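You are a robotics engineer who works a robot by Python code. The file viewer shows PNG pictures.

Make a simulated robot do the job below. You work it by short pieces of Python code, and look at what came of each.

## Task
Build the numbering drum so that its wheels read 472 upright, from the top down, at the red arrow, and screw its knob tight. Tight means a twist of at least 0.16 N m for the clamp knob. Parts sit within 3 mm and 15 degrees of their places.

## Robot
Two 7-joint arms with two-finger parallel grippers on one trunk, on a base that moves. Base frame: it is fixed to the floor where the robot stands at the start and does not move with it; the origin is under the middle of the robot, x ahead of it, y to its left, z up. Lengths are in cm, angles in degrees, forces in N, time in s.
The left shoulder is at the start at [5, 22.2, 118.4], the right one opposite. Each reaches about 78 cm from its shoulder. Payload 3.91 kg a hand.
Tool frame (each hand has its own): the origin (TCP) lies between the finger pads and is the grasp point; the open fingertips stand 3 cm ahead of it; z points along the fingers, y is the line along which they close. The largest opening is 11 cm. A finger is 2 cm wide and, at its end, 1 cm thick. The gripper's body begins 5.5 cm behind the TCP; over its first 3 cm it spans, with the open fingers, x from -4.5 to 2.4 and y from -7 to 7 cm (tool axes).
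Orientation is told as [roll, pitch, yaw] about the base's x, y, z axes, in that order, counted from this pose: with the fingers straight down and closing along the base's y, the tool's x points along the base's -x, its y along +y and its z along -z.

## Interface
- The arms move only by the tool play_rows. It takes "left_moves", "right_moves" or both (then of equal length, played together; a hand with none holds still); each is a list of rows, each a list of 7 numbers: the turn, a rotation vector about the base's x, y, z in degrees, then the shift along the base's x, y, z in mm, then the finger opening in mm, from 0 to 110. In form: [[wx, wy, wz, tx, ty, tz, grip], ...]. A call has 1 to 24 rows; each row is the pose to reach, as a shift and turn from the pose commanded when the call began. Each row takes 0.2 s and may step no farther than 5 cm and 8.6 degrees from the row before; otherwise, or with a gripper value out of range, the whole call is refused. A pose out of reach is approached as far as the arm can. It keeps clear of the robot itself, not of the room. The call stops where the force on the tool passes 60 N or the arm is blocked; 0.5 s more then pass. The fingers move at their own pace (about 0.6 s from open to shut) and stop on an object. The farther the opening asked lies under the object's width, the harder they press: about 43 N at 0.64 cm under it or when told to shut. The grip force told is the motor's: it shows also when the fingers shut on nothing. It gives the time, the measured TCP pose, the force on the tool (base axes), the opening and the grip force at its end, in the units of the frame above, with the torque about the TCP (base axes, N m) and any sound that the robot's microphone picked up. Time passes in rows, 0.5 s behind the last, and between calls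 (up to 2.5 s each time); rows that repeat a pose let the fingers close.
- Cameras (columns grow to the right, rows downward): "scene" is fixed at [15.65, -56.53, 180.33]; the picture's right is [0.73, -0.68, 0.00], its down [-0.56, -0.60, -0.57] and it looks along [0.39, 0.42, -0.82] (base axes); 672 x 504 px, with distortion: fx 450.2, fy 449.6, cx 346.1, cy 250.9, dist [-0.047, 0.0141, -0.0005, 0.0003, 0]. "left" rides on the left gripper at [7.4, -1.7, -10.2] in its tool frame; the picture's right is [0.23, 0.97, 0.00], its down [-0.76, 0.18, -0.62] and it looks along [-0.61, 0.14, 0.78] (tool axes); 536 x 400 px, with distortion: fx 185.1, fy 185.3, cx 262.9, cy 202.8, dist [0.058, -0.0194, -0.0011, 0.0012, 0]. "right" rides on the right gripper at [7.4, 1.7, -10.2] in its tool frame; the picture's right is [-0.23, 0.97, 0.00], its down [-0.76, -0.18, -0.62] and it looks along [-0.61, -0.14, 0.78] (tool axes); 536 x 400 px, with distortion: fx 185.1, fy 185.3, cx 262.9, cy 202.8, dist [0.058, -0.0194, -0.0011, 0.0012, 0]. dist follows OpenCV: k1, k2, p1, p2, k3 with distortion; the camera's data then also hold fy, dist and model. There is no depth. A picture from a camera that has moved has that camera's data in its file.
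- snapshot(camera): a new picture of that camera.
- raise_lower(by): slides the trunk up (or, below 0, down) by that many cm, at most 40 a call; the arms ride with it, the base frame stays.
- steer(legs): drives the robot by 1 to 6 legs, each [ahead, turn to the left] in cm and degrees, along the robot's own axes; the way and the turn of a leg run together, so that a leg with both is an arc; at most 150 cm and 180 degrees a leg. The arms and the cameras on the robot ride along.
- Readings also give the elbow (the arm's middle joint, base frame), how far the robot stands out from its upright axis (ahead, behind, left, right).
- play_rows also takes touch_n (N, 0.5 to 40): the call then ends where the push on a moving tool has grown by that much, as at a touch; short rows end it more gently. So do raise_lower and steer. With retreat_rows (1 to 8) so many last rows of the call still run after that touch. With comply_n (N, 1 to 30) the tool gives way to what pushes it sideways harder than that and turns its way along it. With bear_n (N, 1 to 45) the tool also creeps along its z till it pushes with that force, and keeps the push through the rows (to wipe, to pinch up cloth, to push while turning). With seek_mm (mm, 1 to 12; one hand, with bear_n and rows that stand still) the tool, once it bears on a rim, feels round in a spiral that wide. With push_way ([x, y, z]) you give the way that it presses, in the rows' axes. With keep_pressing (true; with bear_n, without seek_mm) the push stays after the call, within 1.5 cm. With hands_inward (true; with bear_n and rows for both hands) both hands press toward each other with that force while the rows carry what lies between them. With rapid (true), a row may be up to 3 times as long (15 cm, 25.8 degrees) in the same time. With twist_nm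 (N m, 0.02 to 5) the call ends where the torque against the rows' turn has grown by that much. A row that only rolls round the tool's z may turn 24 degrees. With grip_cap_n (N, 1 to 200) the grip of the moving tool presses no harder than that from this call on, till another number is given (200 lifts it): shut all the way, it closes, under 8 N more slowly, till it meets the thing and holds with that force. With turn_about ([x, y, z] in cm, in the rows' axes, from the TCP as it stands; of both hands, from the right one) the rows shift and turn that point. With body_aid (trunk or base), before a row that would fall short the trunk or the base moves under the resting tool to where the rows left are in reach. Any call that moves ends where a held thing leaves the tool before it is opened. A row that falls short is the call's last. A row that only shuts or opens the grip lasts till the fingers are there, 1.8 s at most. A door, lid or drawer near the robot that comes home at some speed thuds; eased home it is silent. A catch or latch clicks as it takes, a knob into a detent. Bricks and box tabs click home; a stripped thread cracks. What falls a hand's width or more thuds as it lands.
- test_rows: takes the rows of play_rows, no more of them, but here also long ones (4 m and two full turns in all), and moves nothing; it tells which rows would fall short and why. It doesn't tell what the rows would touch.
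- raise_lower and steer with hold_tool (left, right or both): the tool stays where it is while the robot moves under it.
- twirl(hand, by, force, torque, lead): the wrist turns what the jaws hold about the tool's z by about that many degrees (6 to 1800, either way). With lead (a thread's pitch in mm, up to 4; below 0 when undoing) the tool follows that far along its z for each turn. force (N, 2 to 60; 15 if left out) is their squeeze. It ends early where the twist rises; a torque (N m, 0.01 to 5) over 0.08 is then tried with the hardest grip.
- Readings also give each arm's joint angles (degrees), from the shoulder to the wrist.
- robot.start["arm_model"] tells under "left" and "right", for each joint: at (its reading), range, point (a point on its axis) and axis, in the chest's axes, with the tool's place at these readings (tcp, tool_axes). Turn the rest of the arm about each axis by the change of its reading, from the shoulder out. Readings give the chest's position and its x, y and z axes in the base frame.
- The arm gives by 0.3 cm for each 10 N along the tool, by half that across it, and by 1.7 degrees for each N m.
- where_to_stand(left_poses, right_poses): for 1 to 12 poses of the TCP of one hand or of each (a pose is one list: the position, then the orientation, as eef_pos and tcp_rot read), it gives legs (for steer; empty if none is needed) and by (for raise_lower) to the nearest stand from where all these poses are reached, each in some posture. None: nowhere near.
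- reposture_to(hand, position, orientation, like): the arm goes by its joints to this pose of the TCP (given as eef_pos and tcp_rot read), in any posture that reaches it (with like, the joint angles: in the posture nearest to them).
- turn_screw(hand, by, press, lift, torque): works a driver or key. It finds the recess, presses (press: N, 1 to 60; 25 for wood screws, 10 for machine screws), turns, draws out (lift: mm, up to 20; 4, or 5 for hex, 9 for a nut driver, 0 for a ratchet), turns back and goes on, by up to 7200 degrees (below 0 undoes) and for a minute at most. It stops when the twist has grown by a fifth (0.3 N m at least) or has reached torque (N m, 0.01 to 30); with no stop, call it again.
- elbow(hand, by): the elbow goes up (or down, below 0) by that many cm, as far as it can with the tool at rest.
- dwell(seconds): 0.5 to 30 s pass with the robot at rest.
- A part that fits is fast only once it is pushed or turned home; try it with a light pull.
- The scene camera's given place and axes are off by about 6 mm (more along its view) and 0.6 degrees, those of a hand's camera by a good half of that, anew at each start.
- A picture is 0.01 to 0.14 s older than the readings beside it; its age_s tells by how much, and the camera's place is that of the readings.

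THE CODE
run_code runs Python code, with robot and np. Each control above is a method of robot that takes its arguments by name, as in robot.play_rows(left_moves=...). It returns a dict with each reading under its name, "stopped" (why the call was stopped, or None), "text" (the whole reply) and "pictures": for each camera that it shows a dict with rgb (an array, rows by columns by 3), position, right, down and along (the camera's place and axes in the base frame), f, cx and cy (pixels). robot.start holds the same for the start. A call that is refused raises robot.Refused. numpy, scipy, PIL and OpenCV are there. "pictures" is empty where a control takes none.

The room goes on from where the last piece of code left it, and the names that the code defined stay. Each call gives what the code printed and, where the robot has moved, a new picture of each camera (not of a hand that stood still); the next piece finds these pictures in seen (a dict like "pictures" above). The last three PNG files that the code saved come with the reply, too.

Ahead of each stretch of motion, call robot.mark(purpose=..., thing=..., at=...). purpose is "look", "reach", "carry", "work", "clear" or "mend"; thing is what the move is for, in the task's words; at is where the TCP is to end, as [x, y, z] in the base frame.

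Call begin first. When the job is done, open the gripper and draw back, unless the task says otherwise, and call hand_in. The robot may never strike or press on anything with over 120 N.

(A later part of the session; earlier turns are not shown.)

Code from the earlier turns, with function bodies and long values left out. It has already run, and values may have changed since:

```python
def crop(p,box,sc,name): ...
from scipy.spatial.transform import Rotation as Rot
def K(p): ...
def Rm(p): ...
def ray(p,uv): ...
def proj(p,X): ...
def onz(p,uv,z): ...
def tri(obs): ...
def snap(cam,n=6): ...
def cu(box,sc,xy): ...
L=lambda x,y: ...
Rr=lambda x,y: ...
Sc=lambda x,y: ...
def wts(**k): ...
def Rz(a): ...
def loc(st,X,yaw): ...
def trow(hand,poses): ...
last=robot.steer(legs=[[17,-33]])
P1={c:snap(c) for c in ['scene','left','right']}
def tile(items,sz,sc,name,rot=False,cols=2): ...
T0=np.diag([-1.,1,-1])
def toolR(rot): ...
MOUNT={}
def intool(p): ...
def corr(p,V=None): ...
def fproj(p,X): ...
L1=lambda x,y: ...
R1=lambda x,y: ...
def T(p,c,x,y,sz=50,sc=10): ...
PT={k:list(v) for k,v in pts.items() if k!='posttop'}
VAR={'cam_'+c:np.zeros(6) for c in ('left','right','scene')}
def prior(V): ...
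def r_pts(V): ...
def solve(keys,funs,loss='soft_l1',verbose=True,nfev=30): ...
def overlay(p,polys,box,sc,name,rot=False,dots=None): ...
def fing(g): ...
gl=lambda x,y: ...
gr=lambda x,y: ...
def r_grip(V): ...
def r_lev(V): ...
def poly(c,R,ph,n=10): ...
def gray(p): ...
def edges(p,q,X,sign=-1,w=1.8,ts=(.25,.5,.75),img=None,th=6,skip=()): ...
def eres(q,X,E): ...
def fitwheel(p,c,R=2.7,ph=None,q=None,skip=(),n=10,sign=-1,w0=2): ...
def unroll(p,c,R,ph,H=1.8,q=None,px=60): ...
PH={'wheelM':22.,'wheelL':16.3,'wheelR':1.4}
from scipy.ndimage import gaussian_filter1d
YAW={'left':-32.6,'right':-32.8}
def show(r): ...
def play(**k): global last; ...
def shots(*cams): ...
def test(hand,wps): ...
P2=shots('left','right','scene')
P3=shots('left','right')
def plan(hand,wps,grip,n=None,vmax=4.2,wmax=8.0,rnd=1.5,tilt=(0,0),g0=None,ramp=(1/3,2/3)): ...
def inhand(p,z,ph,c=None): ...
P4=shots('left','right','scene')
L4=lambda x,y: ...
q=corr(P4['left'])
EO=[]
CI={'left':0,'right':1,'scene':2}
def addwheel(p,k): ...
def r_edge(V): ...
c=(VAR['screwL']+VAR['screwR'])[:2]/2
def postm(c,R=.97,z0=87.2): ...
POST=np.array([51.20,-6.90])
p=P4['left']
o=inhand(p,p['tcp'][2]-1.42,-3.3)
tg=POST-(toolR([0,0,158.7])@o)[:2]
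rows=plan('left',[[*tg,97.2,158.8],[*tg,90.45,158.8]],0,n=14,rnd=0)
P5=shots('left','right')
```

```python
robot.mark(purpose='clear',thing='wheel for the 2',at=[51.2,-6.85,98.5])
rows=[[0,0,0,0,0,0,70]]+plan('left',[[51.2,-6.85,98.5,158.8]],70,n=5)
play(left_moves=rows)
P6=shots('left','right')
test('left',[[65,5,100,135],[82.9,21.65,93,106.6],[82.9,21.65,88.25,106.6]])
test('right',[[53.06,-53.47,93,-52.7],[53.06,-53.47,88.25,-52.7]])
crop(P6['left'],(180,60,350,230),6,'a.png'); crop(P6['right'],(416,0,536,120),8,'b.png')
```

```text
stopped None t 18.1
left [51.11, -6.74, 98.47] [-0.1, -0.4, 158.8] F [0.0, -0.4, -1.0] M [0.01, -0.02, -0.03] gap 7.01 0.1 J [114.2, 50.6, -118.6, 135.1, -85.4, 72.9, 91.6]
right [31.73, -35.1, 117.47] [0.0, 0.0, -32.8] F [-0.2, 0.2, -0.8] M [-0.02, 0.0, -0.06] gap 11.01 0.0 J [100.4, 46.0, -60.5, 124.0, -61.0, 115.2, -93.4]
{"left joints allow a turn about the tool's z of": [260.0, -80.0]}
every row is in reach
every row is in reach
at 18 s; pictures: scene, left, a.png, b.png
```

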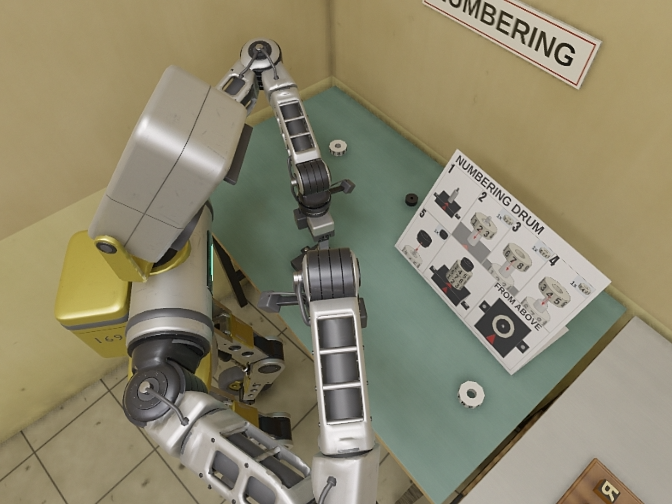

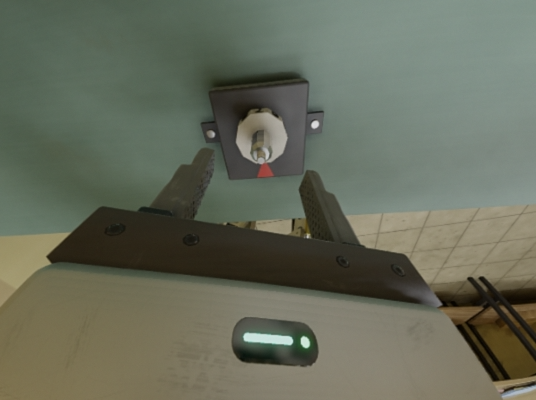

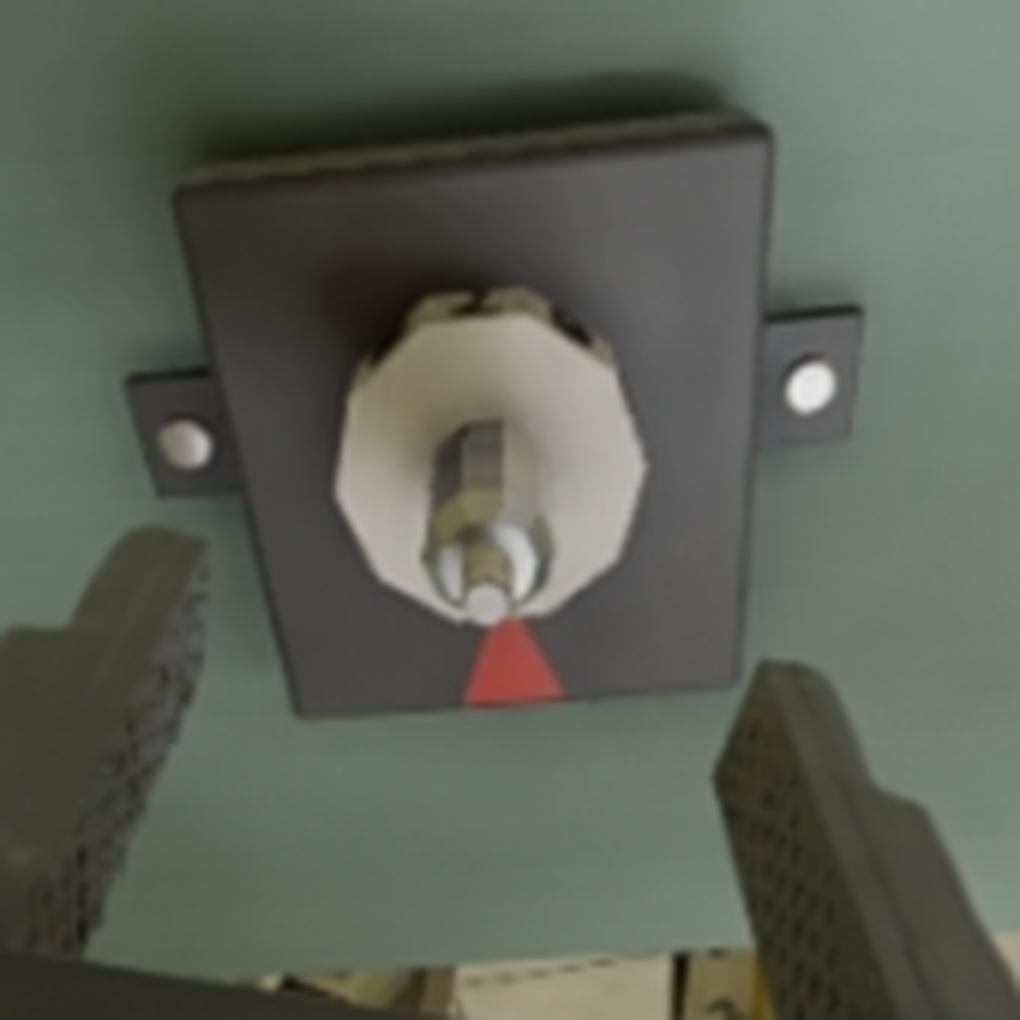

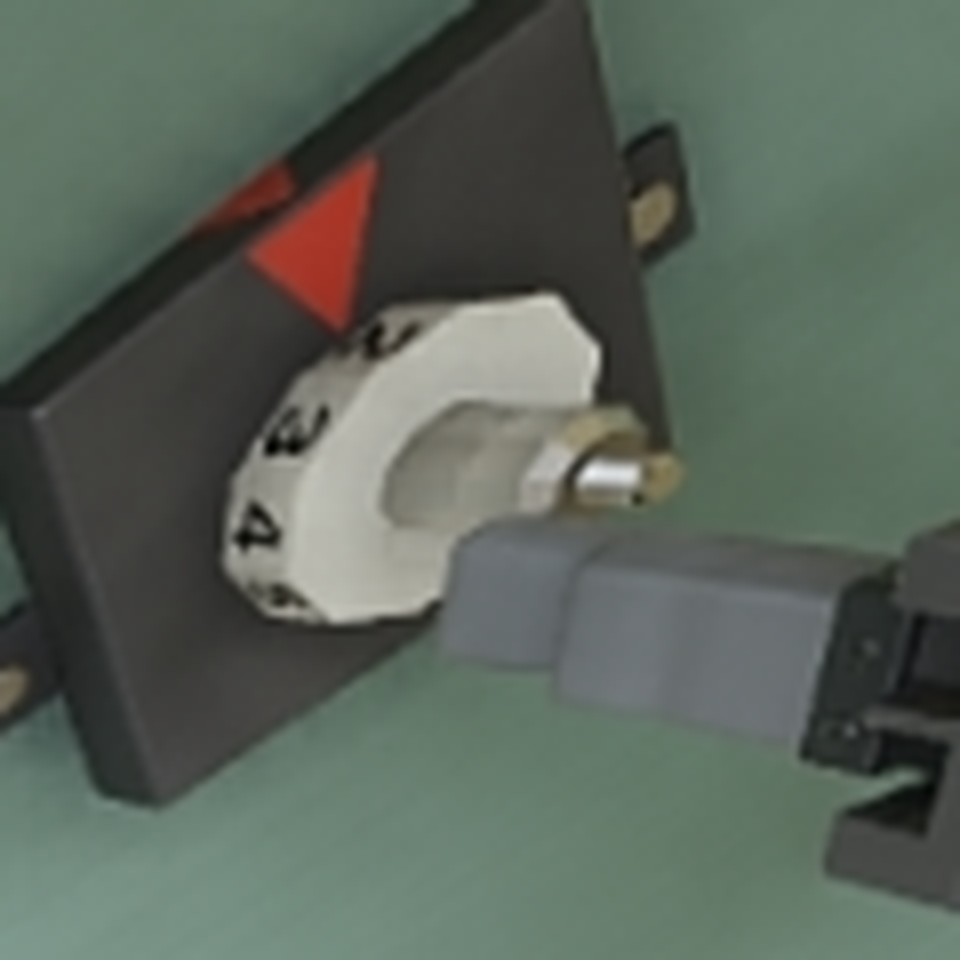

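```python
robot.mark(purpose='reach',thing='wheel for the 7 (left hand: wheel for the 4)',at=[53.06,-53.47,88.25])
play(left_moves=plan('left',[[60,1,98.5,145],[82.9,21.65,93,106.6]],72,n=14,rnd=4),
     right_moves=plan('right',[[53.06,-53.47,93,-52.7]],72,g0=110,n=14))
P7=shots('left','right','scene')
L6=lambda x,y:(P6['left'],cu((180,60),6,(x,y)))
PT['screwL']+=[L6(185,443),(P5['left'],cu((180,60),6,(61,640)))]; PT['screwR']+=[L6(811,386),(P5['left'],cu((180,60),6,(917,569)))]; PT['studtop'].append(L6(487,604))
for k,c in (('wheelL','left'),('wheelR','right')):
    p=P7[c]; sc,x,E=fitwheel(p,VAR[k],2.74,VAR['ph_'+k][0],w0=3); print(k,sc,x)
    overlay(corr(p),[poly([*x[:2],86.75],x[2],x[3])],(222,105,306,189),10,'a.png' if c=='left' else 'b.png',True)
```

```text
stopped None t 21.5
left [82.88, 21.58, 93.09] [-0.2, 0.1, 106.5] F [0.0, 0.0, 0.9] M [-0.04, -0.01, 0.0] gap 7.01 0.0 J [101.4, 73.7, -120.3, 63.3, -78.1, 74.1, -53.5]
right [53.12, -53.45, 93.05] [-0.2, 0.2, -52.9] F [0.3, -0.5, 0.1] M [0.03, 0.01, 0.0] gap 7.21 0.0 J [83.8, 27.3, -91.6, 58.8, -92.4, 83.5, -128.3]
{"left joints allow a turn about the tool's z of": [110.0, -220.0], "right joints allow a turn about the tool's z of": [300.0, -40.0]}
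wheelL 0.1703094486135998 [82.93 22.06  2.75 18.39]
wheelR 0.12944351232403647 [ 53.16 -53.49   2.72   0.95]
at 21 s; pictures: scene, right, left, a.png, b.png
```

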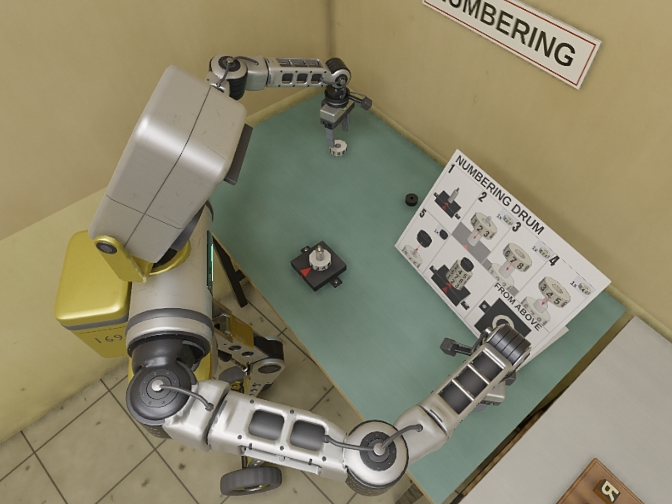

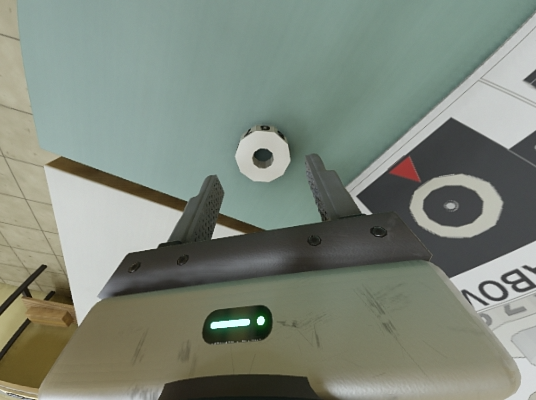

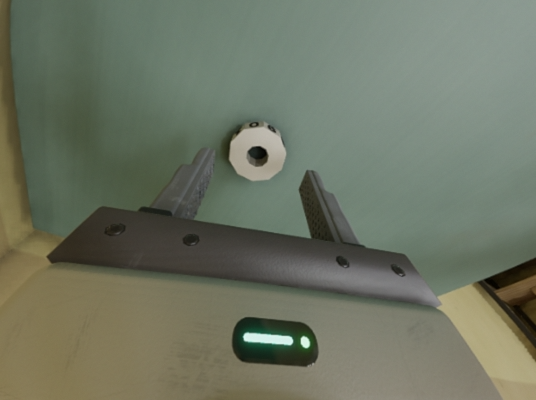

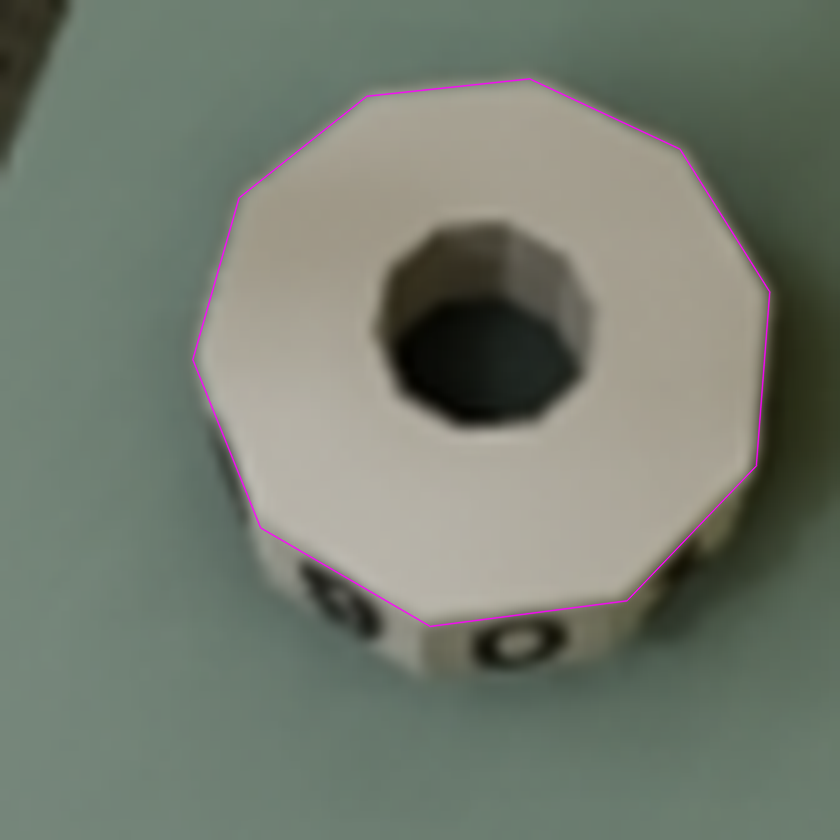

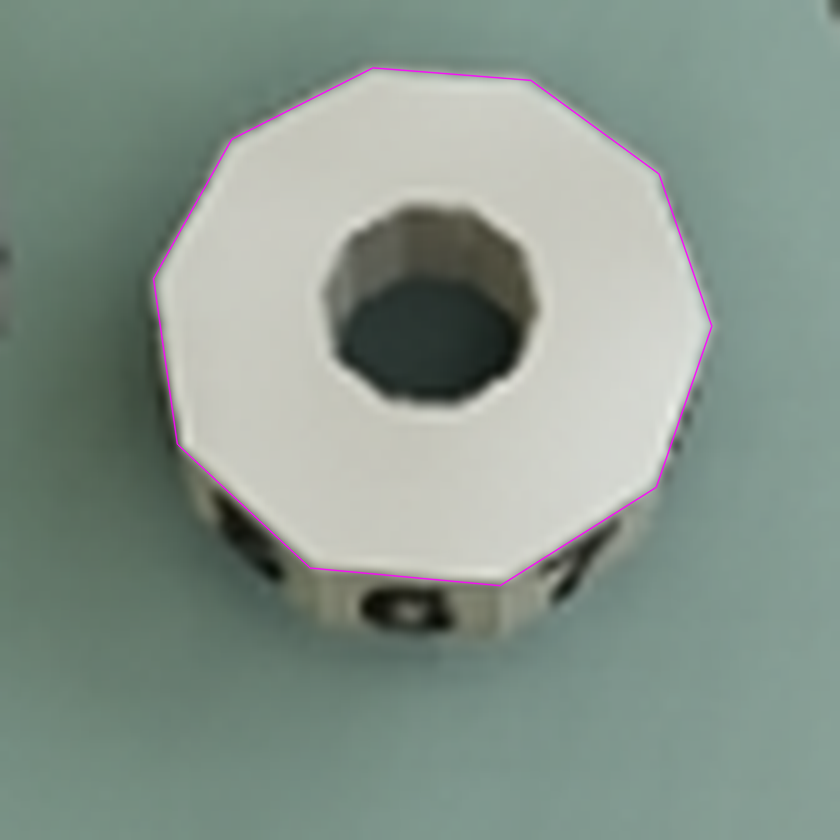

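```python
robot.mark(purpose='reach',thing='wheel for the 7',at=[53.15,-53.49,88.3])
rows=plan('right',[[53.15,-53.49,88.3,-53.0]],66,n=5,g0=72)
rows+= [rows[-1][:6]+[66],rows[-1][:6]+[0]]
play(right_moves=rows,grip_cap_n=25)
P8=shots('right')
p=P8['right']; oR=inhand(p,86.75,1.0)
sc,x,E=fitwheel(p,[*p['tcp'][:2],86.75],2.73,1,w0=3); print(sc,x)
overlay(corr(p),[poly([*x[:2],86.75],x[2],x[3]),poly([*x[:2],84.95],x[2],x[3])],(195,120,335,260),7,'a.png',True)
test('right',[[53,-50,97,-50],[51.2,-6.9,98.5,-21.3],[51.2,-6.9,92.3,-21.3]])
```

```text
stopped None t 23.6
left [82.89, 21.53, 93.1] [-0.3, 0.1, 106.5] F [0.3, -0.7, 0.5] M [0.01, -0.02, -0.02] gap 7.01 0.2 J [101.5, 73.7, -120.3, 63.4, -78.2, 74.1, -53.3]
right [53.24, -53.49, 88.23] [0.2, -0.3, -52.8] F [-0.4, 0.6, 0.3] M [0.01, 0.01, -0.01] gap 5.12 15.6 J [79.2, 25.7, -92.6, 55.4, -94.0, 78.3, -129.7]
{'left_mean force': [-0.02, -0.33, 0.33], 'right_mean force': [-0.05, 0.03, -0.14], "right joints allow a turn about the tool's z of": [300.0, -40.0]}
hole 0.08 [ 53.1  -53.61   1.07   1.57] in tool [ 0.   -0.19  1.48] phase-yaw 18.4
0.25123847888191003 [ 53.1  -53.6    2.71   1.67]
every row is in reach
at 24 s; pictures: scene, right, a.png
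```

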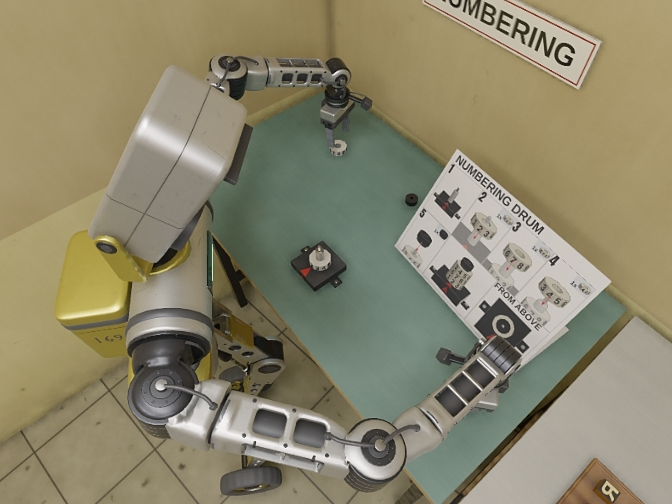

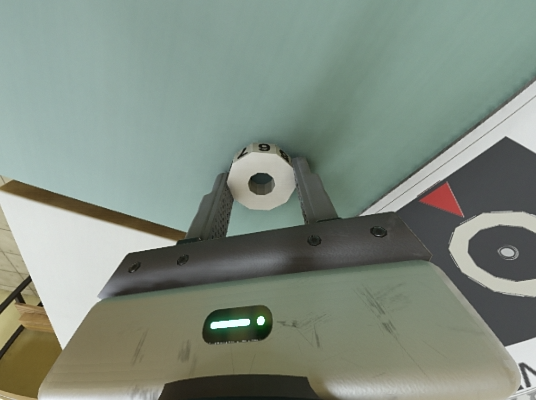

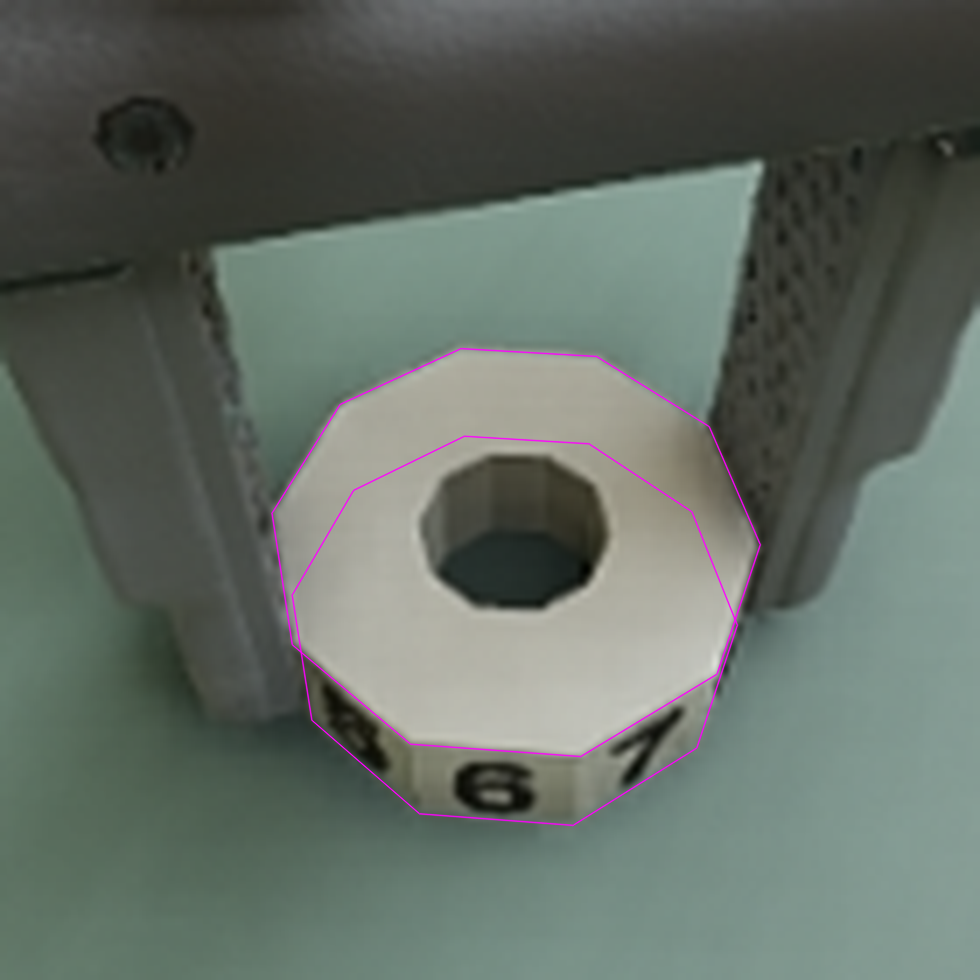

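```python
robot.mark(purpose='carry',thing='wheel for the 7',at=[51.2,-6.85,92.5])
play(right_moves=plan('right',[[53,-52,93,-52],[52,-32,99.5,-38],[51.2,-10,99.3,-22.5],[51.22,-6.82,98.2,-21.3]],0,n=16,rnd=2.5))
P9=shots('right','scene')
p=P9['right']; oR=inhand(p,p['tcp'][2]-1.48,-3.3)
q=corr(p)
overlay(q,[poly([*POST,87.4],2.73,-3.3),poly([*POST,89.2],2.73,-3.3)]+[[VAR[k]] for k in ('screwL','screwR','arrowL','arrowR','arrowtip')],(180,60,350,230),7,'a.png')
```

```text
stopped None t 27.3
left [82.87, 21.58, 93.04] [-0.3, 0.1, 106.5] F [-0.6, 0.2, -0.2] M [-0.04, 0.0, 0.0] gap 7.01 0.1 J [101.6, 73.7, -120.2, 63.5, -78.2, 74.2, -53.3]
right [51.06, -6.77, 98.33] [0.1, 0.0, -21.3] F [0.4, -0.2, -1.0] M [-0.02, -0.02, 0.01] gap 5.14 24.3 J [89.5, -17.2, -91.5, 81.4, -90.2, 88.4, -93.0]
{"right joints allow a turn about the tool's z of": [260.0, -70.0]}
hole 0.11 [50.89 -6.69  1.05 -2.89] in tool [0.18 0.01 1.48] phase-yaw 18.4
at 27 s; pictures: scene, right, a.png
```

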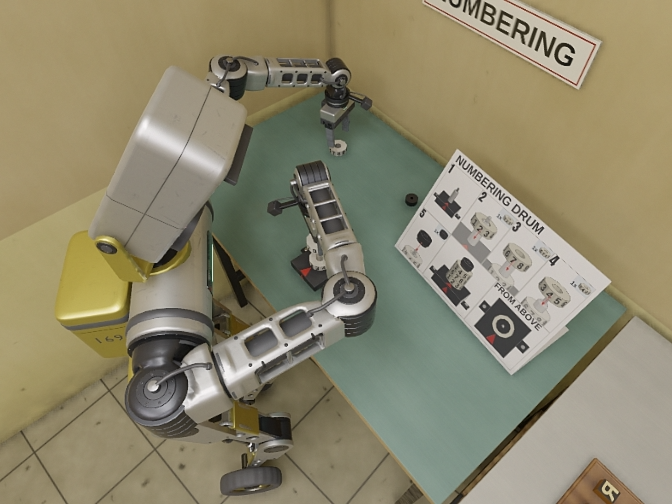

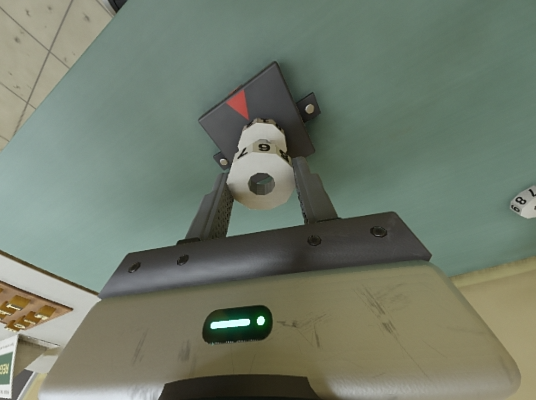

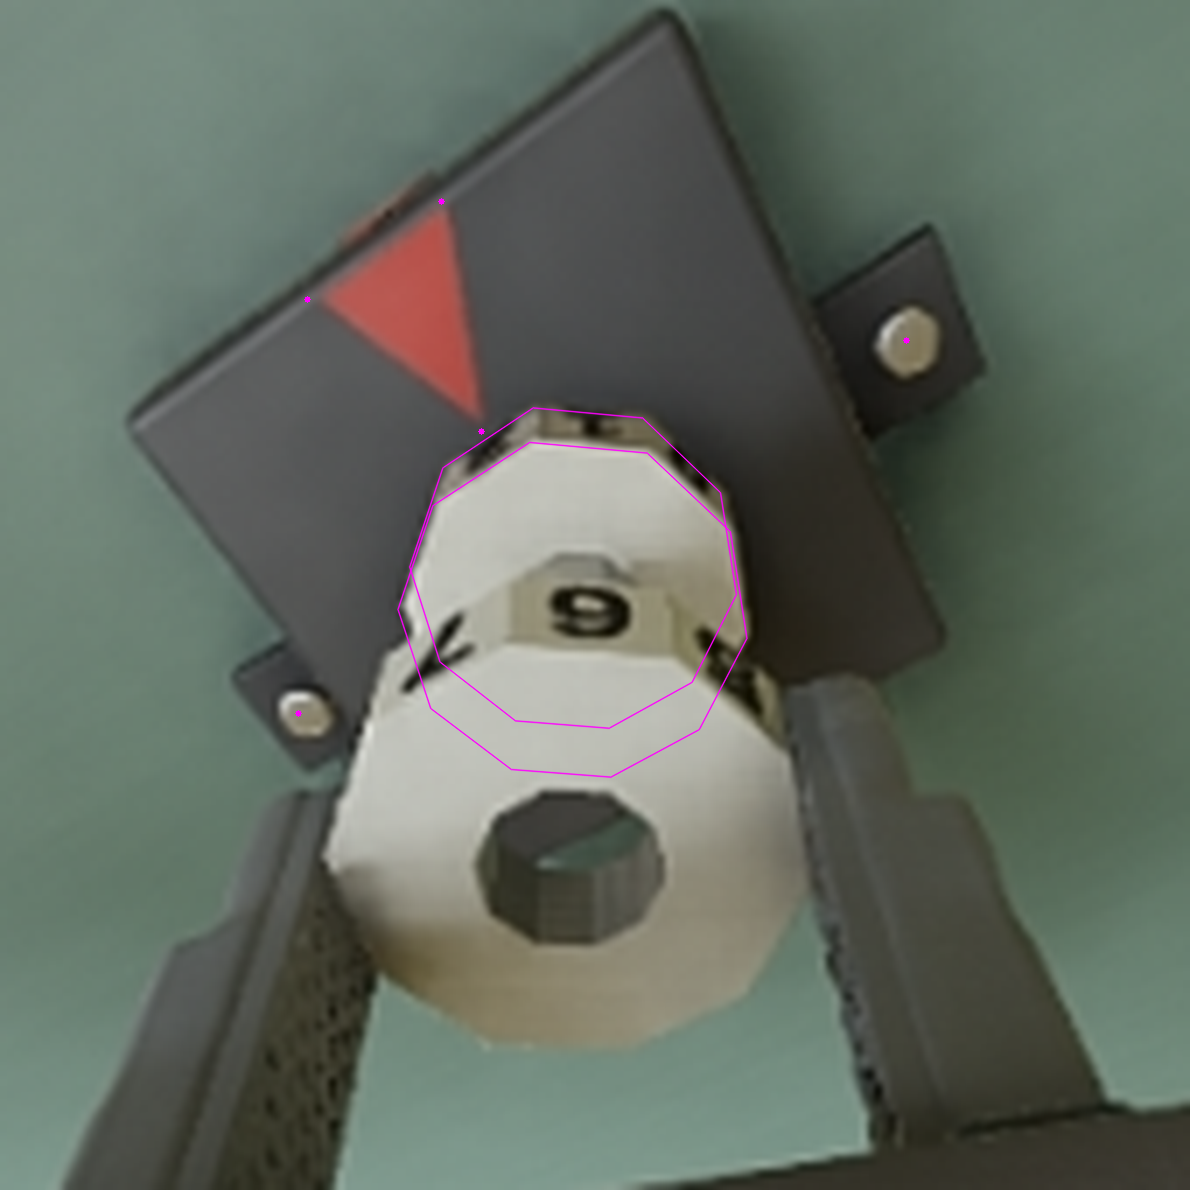

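```python
for nm,D in [('P2',P2),('P3',P3),('P4',P4),('P5',P5),('P6',P6),('P7',P7),('P8',P8),('P9',P9)]:
    for c in ('left','right'):
        if c in D:
            p=D[c]; t,Rc=MOUNT[c]; Rt=Rm(p).T@Rc; tc=p['position']-Rt@t
            print(nm,c,'read',p['tcp'],p['rot'],'cam',tc,Rot.from_matrix(Rt@T0).as_euler('xyz',degrees=True))
p=P9['right'];q=corr(p)
a=onz(q,cu((180,60),7,(908,341)),85.73);b=onz(q,cu((180,60),7,(305,713)),85.73); print(a,b,(a+b)/2)
for k,D in (('P4',P4),('P5',P5),('P6',P6)):
    print(k,np.mean([onz(corr(pp),uv,85.73) for s in ('screwL','screwR') for pp,uv in PT[s] if pp is D['left']],0))
print(fitwheel(P6['left'],[*POST,89.2],2.73,-3.3)[:2], fitwheel(P7['scene'],[*POST,89.2],2.73,-3.3)[:2])
```

```text
P2 left read [62.75 -4.44 93.02] [ -0.2   0.  -32.3] cam [62.76 -4.41 93.04] [ -0.17  -0.06 -32.5 ]
P2 right read [ 31.72 -35.11 117.46] [  0.    0.  -32.9] cam [ 31.71 -35.08 117.5 ] [ -0.01   0.1  -32.87]
P3 left read [62.6  -4.09 88.17] [  0.3   0.  -31.1] cam [62.67 -4.18 88.21] [  0.29  -0.07 -31.07]
P3 right read [ 31.73 -35.1  117.47] [  0.    0.  -32.9] cam [ 31.72 -35.07 117.51] [ -0.01   0.09 -32.86]
P4 left read [51.44 -7.1  98.26] [  0.    0.2 158.9] cam [51.35 -7.13 98.25] [ -0.04  -0.02 158.99]
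P4 right read [ 31.73 -35.1  117.46] [  0.    0.  -32.8] cam [ 31.72 -35.08 117.5 ] [ -0.01   0.1  -32.86]
P5 left read [51.18 -6.82 90.67] [  0.    0.2 158.8] cam [51.05 -6.86 90.75] [  0.02   0.04 158.85]
P5 right read [ 31.74 -35.11 117.45] [ -0.1  -0.1 -33. ] cam [ 31.73 -35.09 117.5 ] [ -0.01   0.11 -32.87]
P6 left read [51.11 -6.74 98.47] [ -0.1  -0.4 158.8] cam [50.96 -6.78 98.55] [ -0.07  -0.39 158.75]
P6 right read [ 31.73 -35.1  117.47] [  0.    0.  -32.8] cam [ 31.73 -35.07 117.52] [  0.     0.08 -32.86]
P7 left read [82.88 21.58 93.09] [ -0.2   0.1 106.5] cam [82.79 21.7  93.16] [ -0.15   0.1  106.5 ]
P7 right read [ 53.12 -53.45  93.05] [ -0.2   0.2 -52.9] cam [ 53.14 -53.56  92.94] [ -0.26   0.14 -52.85]
P8 right read [ 53.24 -53.49  88.23] [  0.2  -0.3 -52.8] cam [ 53.16 -53.69  88.28] [  0.07  -0.09 -52.81]
P9 right read [51.06 -6.77 98.33] [  0.1   0.  -21.3] cam [51.12 -6.82 98.15] [  0.17   0.11 -21.25]
[51.59 -0.69 85.73] [ 50.89 -12.98  85.73] [51.24 -6.84 85.73]
P4 [51.18 -6.9  85.73]
P5 [50.99 -6.82 85.73]
P6 [51.07 -6.87 85.73]
(np.float64(0.12312087272520342), array([51.08, -6.85,  2.75, -3.27])) (np.float64(0.25561462946867824), array([51.19, -6.93,  2.81, -4.18]))
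at 27 s; pictures: none, as the robot has not moved
```

```python
def camtcp(p):
    t,Rc=MOUNT[p['cam']]; Rt=Rm(p).T@Rc; return p['position']-Rt@t,Rt
def inhand(p,zt,ph):
    tc,Rt=camtcp(p); z=tc[2]-zt
    sc2,x2,E2=fitwheel(p,[tc[0],tc[1],z],1.05,ph,sign=1,w0=3.5)
    o=Rt.T@(np.array([*x2[:2],z])-tc); print('hole',round(sc2,2),x2,'in tool',o); return x2
x=inhand(P9['right'],1.55,-3.3); d=np.array([51.23,-6.85])-x[:2]; print(d)
tg=np.array(last['right_eef_pos'][:2])+d
play(right_moves=plan('right',[[*tg,97.3,-21.5],[*tg,92.25,-21.5]],0,n=12,rnd=0),touch_n=7)
P10=shots('right','scene')
crop(P10['right'],(180,60,350,230),6,'a.png'); crop(P10['scene'],(280,220,360,300),10,'b.png')
```

```text
hole 0.1 [51.03 -6.79  1.07 -2.86] in tool [ 0.1  -0.    1.55]
[ 0.2  -0.06]
stopped stopped in row 12 (right hand): the force on the tool changed by as much as was asked; the commanded pose now lies on the row's line, as far along as the tool got t 30.8
left [82.87, 21.59, 93.03] [-0.3, 0.0, 106.5] F [-0.4, 0.5, -0.9] M [0.0, 0.01, 0.0] gap 7.01 0.1 J [101.6, 73.7, -120.2, 63.5, -78.2, 74.3, -53.3]
right [51.31, -6.84, 92.58] [0.1, 0.1, -21.2] F [0.5, -0.1, 0.5] M [-0.01, -0.01, 0.05] gap 5.14 24.8 J [84.0, -17.7, -97.9, 79.2, -94.5, 82.9, -94.0]
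{"right joints allow a turn about the tool's z of": [270.0, -70.0], 'stopped in row 12 (right hand)': "the force on the tool changed by as much as was asked; the commanded pose now lies on the row's line, as far along as the tool got"}
at 31 s; pictures: scene, right, a.png, b.png
```

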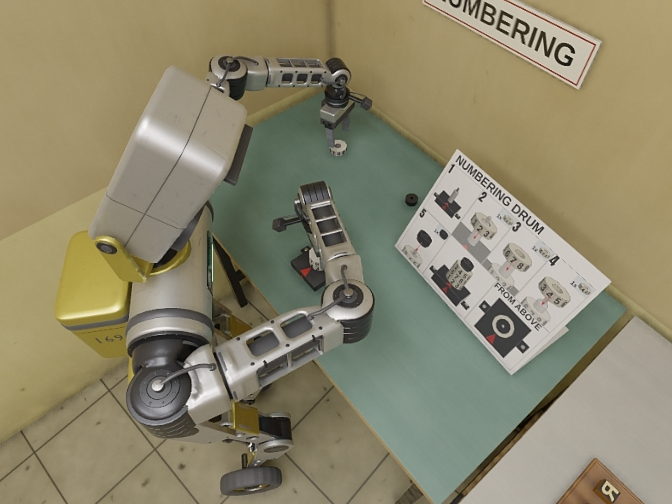

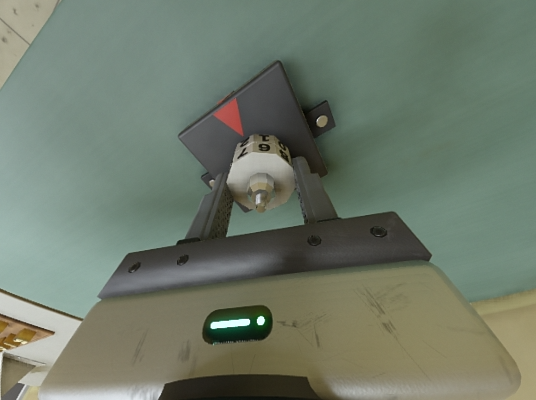

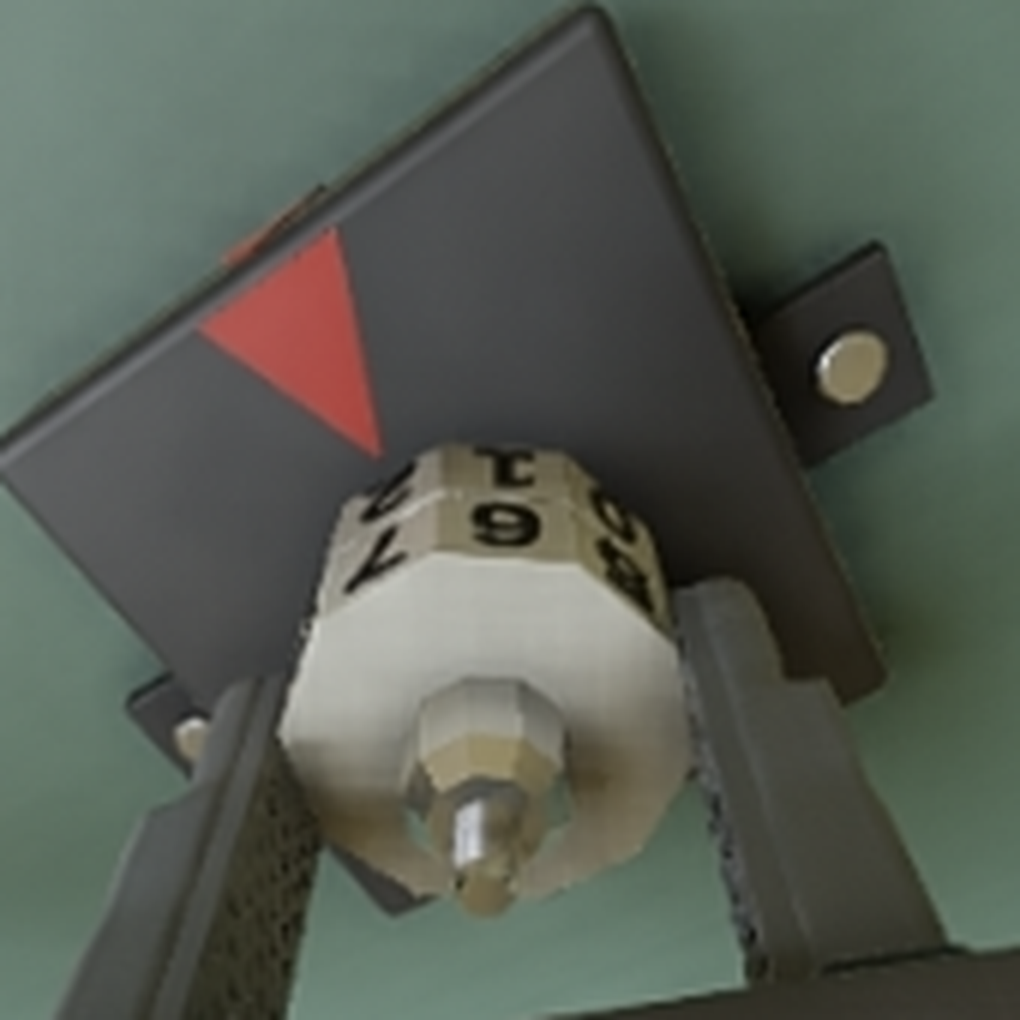

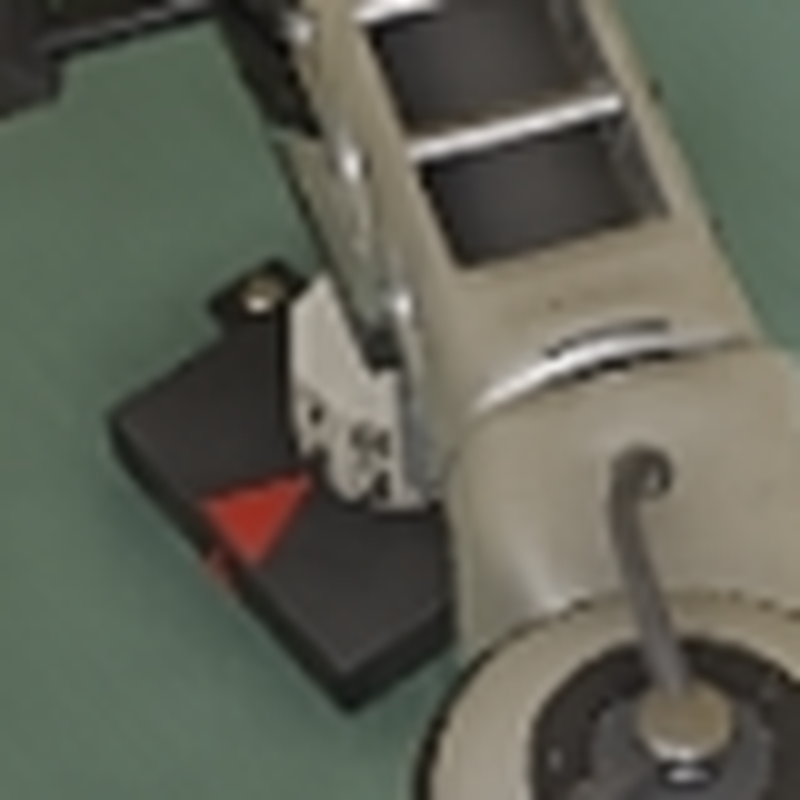

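```python
robot.mark(purpose='clear',thing='wheel for the 7',at=[41,-30,100])
x0,y0,_=last['right_eef_pos']
rows=[[0,0,0,0,0,0,72]]+plan('right',[[x0,y0,99.3,-21.3],[41,-30,100,5]],72,n=12,rnd=1.5)
print(robot.test_rows(right_moves=rows)['text'])
play(right_moves=rows)
P11=shots('left','right','scene')
p=P11['left']; sc,x,E=fitwheel(p,[82.93,22.0,86.75],2.74,18,w0=3); tc,_=camtcp(p); print(sc,x,tc,p['tcp'])
crop(P11['right'],(396,80,536,220),7,'b.png')
```

```text
every row is in reach
stopped None t 34.0
left [82.87, 21.59, 93.03] [-0.3, 0.1, 106.5] F [0.1, -0.5, 0.3] M [-0.01, 0.01, 0.02] gap 7.01 0.0 J [101.6, 73.7, -120.2, 63.5, -78.2, 74.2, -53.3]
right [40.94, -30.06, 99.9] [0.0, -0.1, 4.7] F [-0.6, 0.3, 0.6] M [0.01, -0.01, -0.02] gap 7.24 0.0 J [91.1, 32.2, -90.1, 119.4, -89.0, 89.9, -130.3]
{"right joints allow a turn about the tool's z of": [300.0, -40.0]}
0.16806691294194784 [82.92 21.79  2.74 17.93] [82.78 21.44 93.07] [82.87 21.59 93.03]
at 34 s; pictures: scene, right, b.png
```

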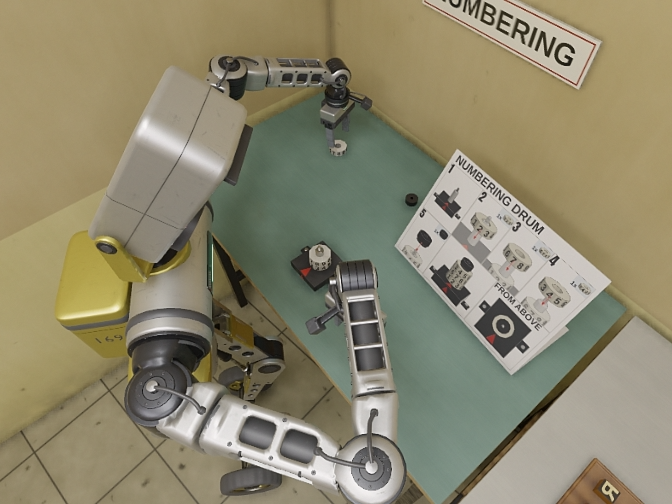

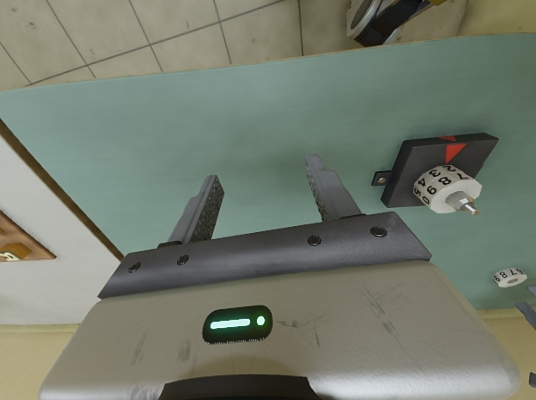

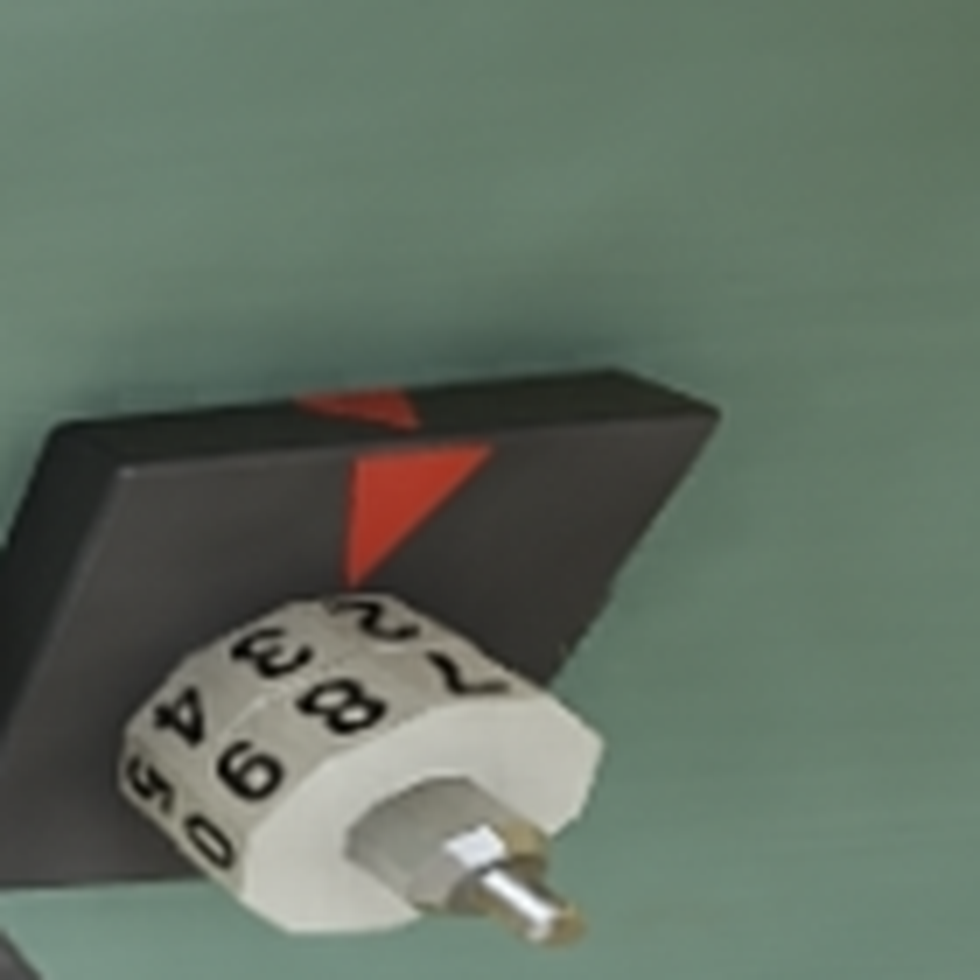

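```python
tg=np.array(last['left_eef_pos'][:2])+[.14,.34]
robot.mark(purpose='reach',thing='wheel for the 4',at=[*map(float,tg),88.25])
rows=plan('left',[[*tg,88.25,108]],66,n=5,g0=70)
rows+= [rows[-1][:6]+[66],rows[-1][:6]+[0]]
play(left_moves=rows,grip_cap_n=25)
P12=shots('left')
p=P12['left']; tc,_=camtcp(p); print(tc); x=inhand(p,tc[2]-86.75,18)
overlay(corr(p),[poly([*x[:2],86.75],2.73,x[3]),poly([*x[:2],84.95],2.73,x[3])],(195,120,335,260),7,'a.png',True)
test('left',[[81,20,93,112],[66,6.5,99.5,152],[51.2,-6.9,98.2,194.7],[51.2,-6.9,94,194.7]])
```

```text
stopped None t 36.5
left [82.96, 21.85, 88.36] [-0.1, 0.0, 108.1] F [-0.4, 0.1, -0.4] M [-0.01, -0.01, 0.0] gap 5.13 24.5 J [93.0, 70.8, -120.4, 59.1, -74.1, 67.0, -54.3]
right [40.95, -30.09, 99.89] [0.0, 0.0, 4.6] F [0.3, 0.3, -0.3] M [0.0, 0.0, 0.02] gap 7.24 0.0 J [91.1, 32.2, -90.2, 119.3, -89.0, 90.0, -130.2]
{'left_mean force': [0.09, -0.03, -0.23], 'right_mean force': [-0.26, 0.29, -0.05], "left joints allow a turn about the tool's z of": [110.0, -230.0]}
[82.86 21.69 88.4 ]
hole 0.08 [82.82 21.84  1.07 17.2 ] in tool [-0.16 -0.    1.65]
every row is in reach
at 36 s; pictures: scene, left, a.png
```

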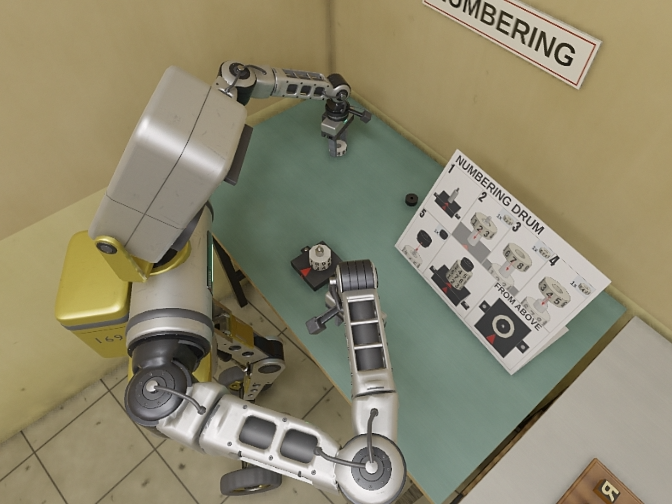

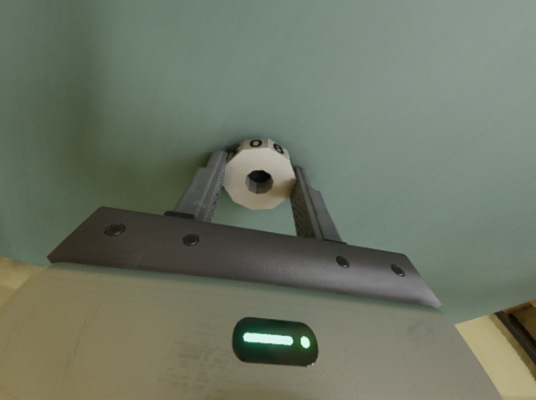

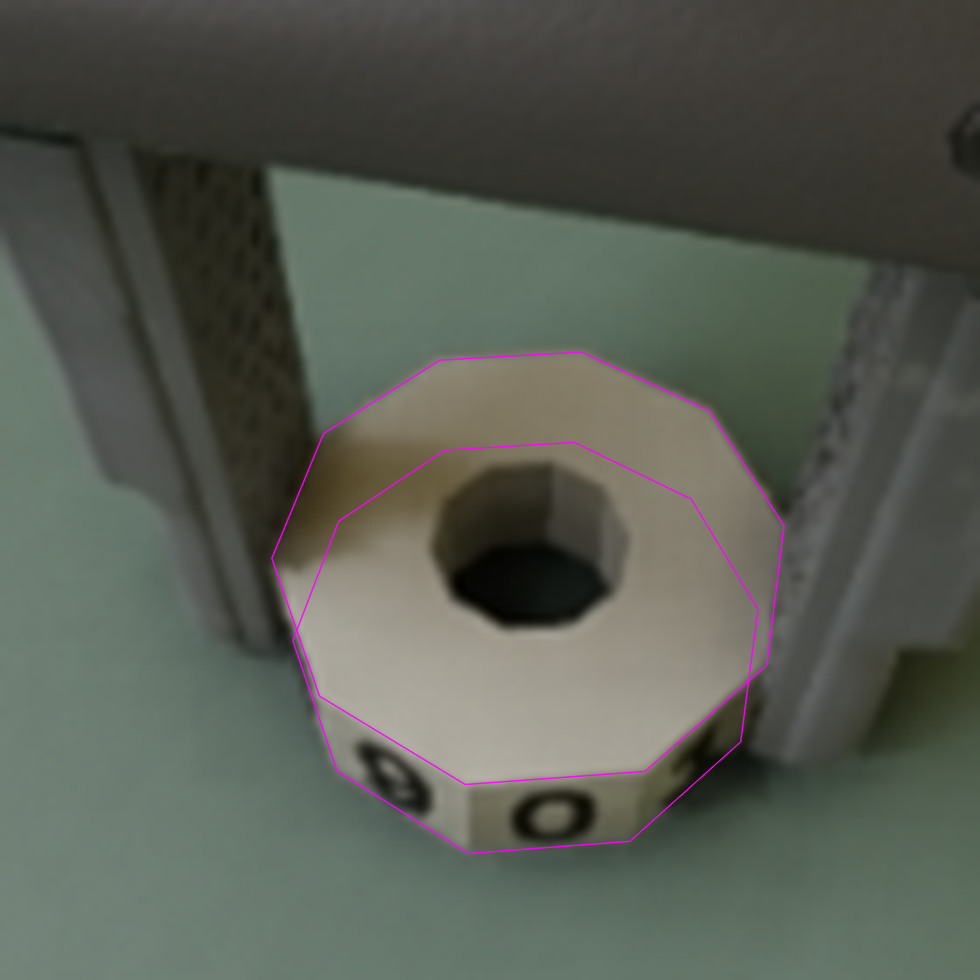

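```python
robot.mark(purpose='carry',thing='wheel for the 4',at=[51.25,-6.85,94.3])
play(left_moves=plan('left',[[81.5,20.5,93,112],[66,6.5,99.3,152],[53,-5.3,99.2,190],[51.27,-6.82,98.2,194.9]],0,n=16,rnd=2.5))
P13=shots('left','right','scene')
p=P13['left']; print(camtcp(p)[0]); x=inhand(p,1.52,-3.3)
ms=[poly([*POST,87.4],2.73,-3.3),poly([*POST,91.0],2.73,-3.3)]+[[VAR[k]] for k in ('screwL','screwR')]
zt=camtcp(p)[0][2]-1.52
overlay(corr(p),ms,(180,60,350,230),7,'a.png')
overlay(corr(P13['right']),ms+[poly([*x[:2],zt],2.73,x[3]),poly([*x[:2],zt-1.8],2.73,x[3])],(396,130,536,270),8,'b.png')
```

```text
stopped None t 40.1
left [51.41, -6.87, 98.21] [0.1, 0.1, -165.3] F [0.2, -1.0, -0.5] M [0.01, -0.03, 0.02] gap 5.13 24.8 J [109.3, 52.2, -113.8, 134.9, -87.5, 75.8, 127.7]
right [40.95, -30.08, 99.9] [0.0, 0.0, 4.6] F [-0.1, 0.3, -0.9] M [0.02, 0.02, -0.01] gap 7.24 0.1 J [91.1, 32.1, -90.2, 119.3, -89.0, 89.9, -130.2]
{"left joints allow a turn about the tool's z of": [300.0, -40.0]}
[51.28 -6.86 98.24]
hole 0.06 [51.21 -6.85  1.07 -4.55] in tool [-0.07 -0.03  1.52]
at 40 s; pictures: scene, left, a.png, b.png
```

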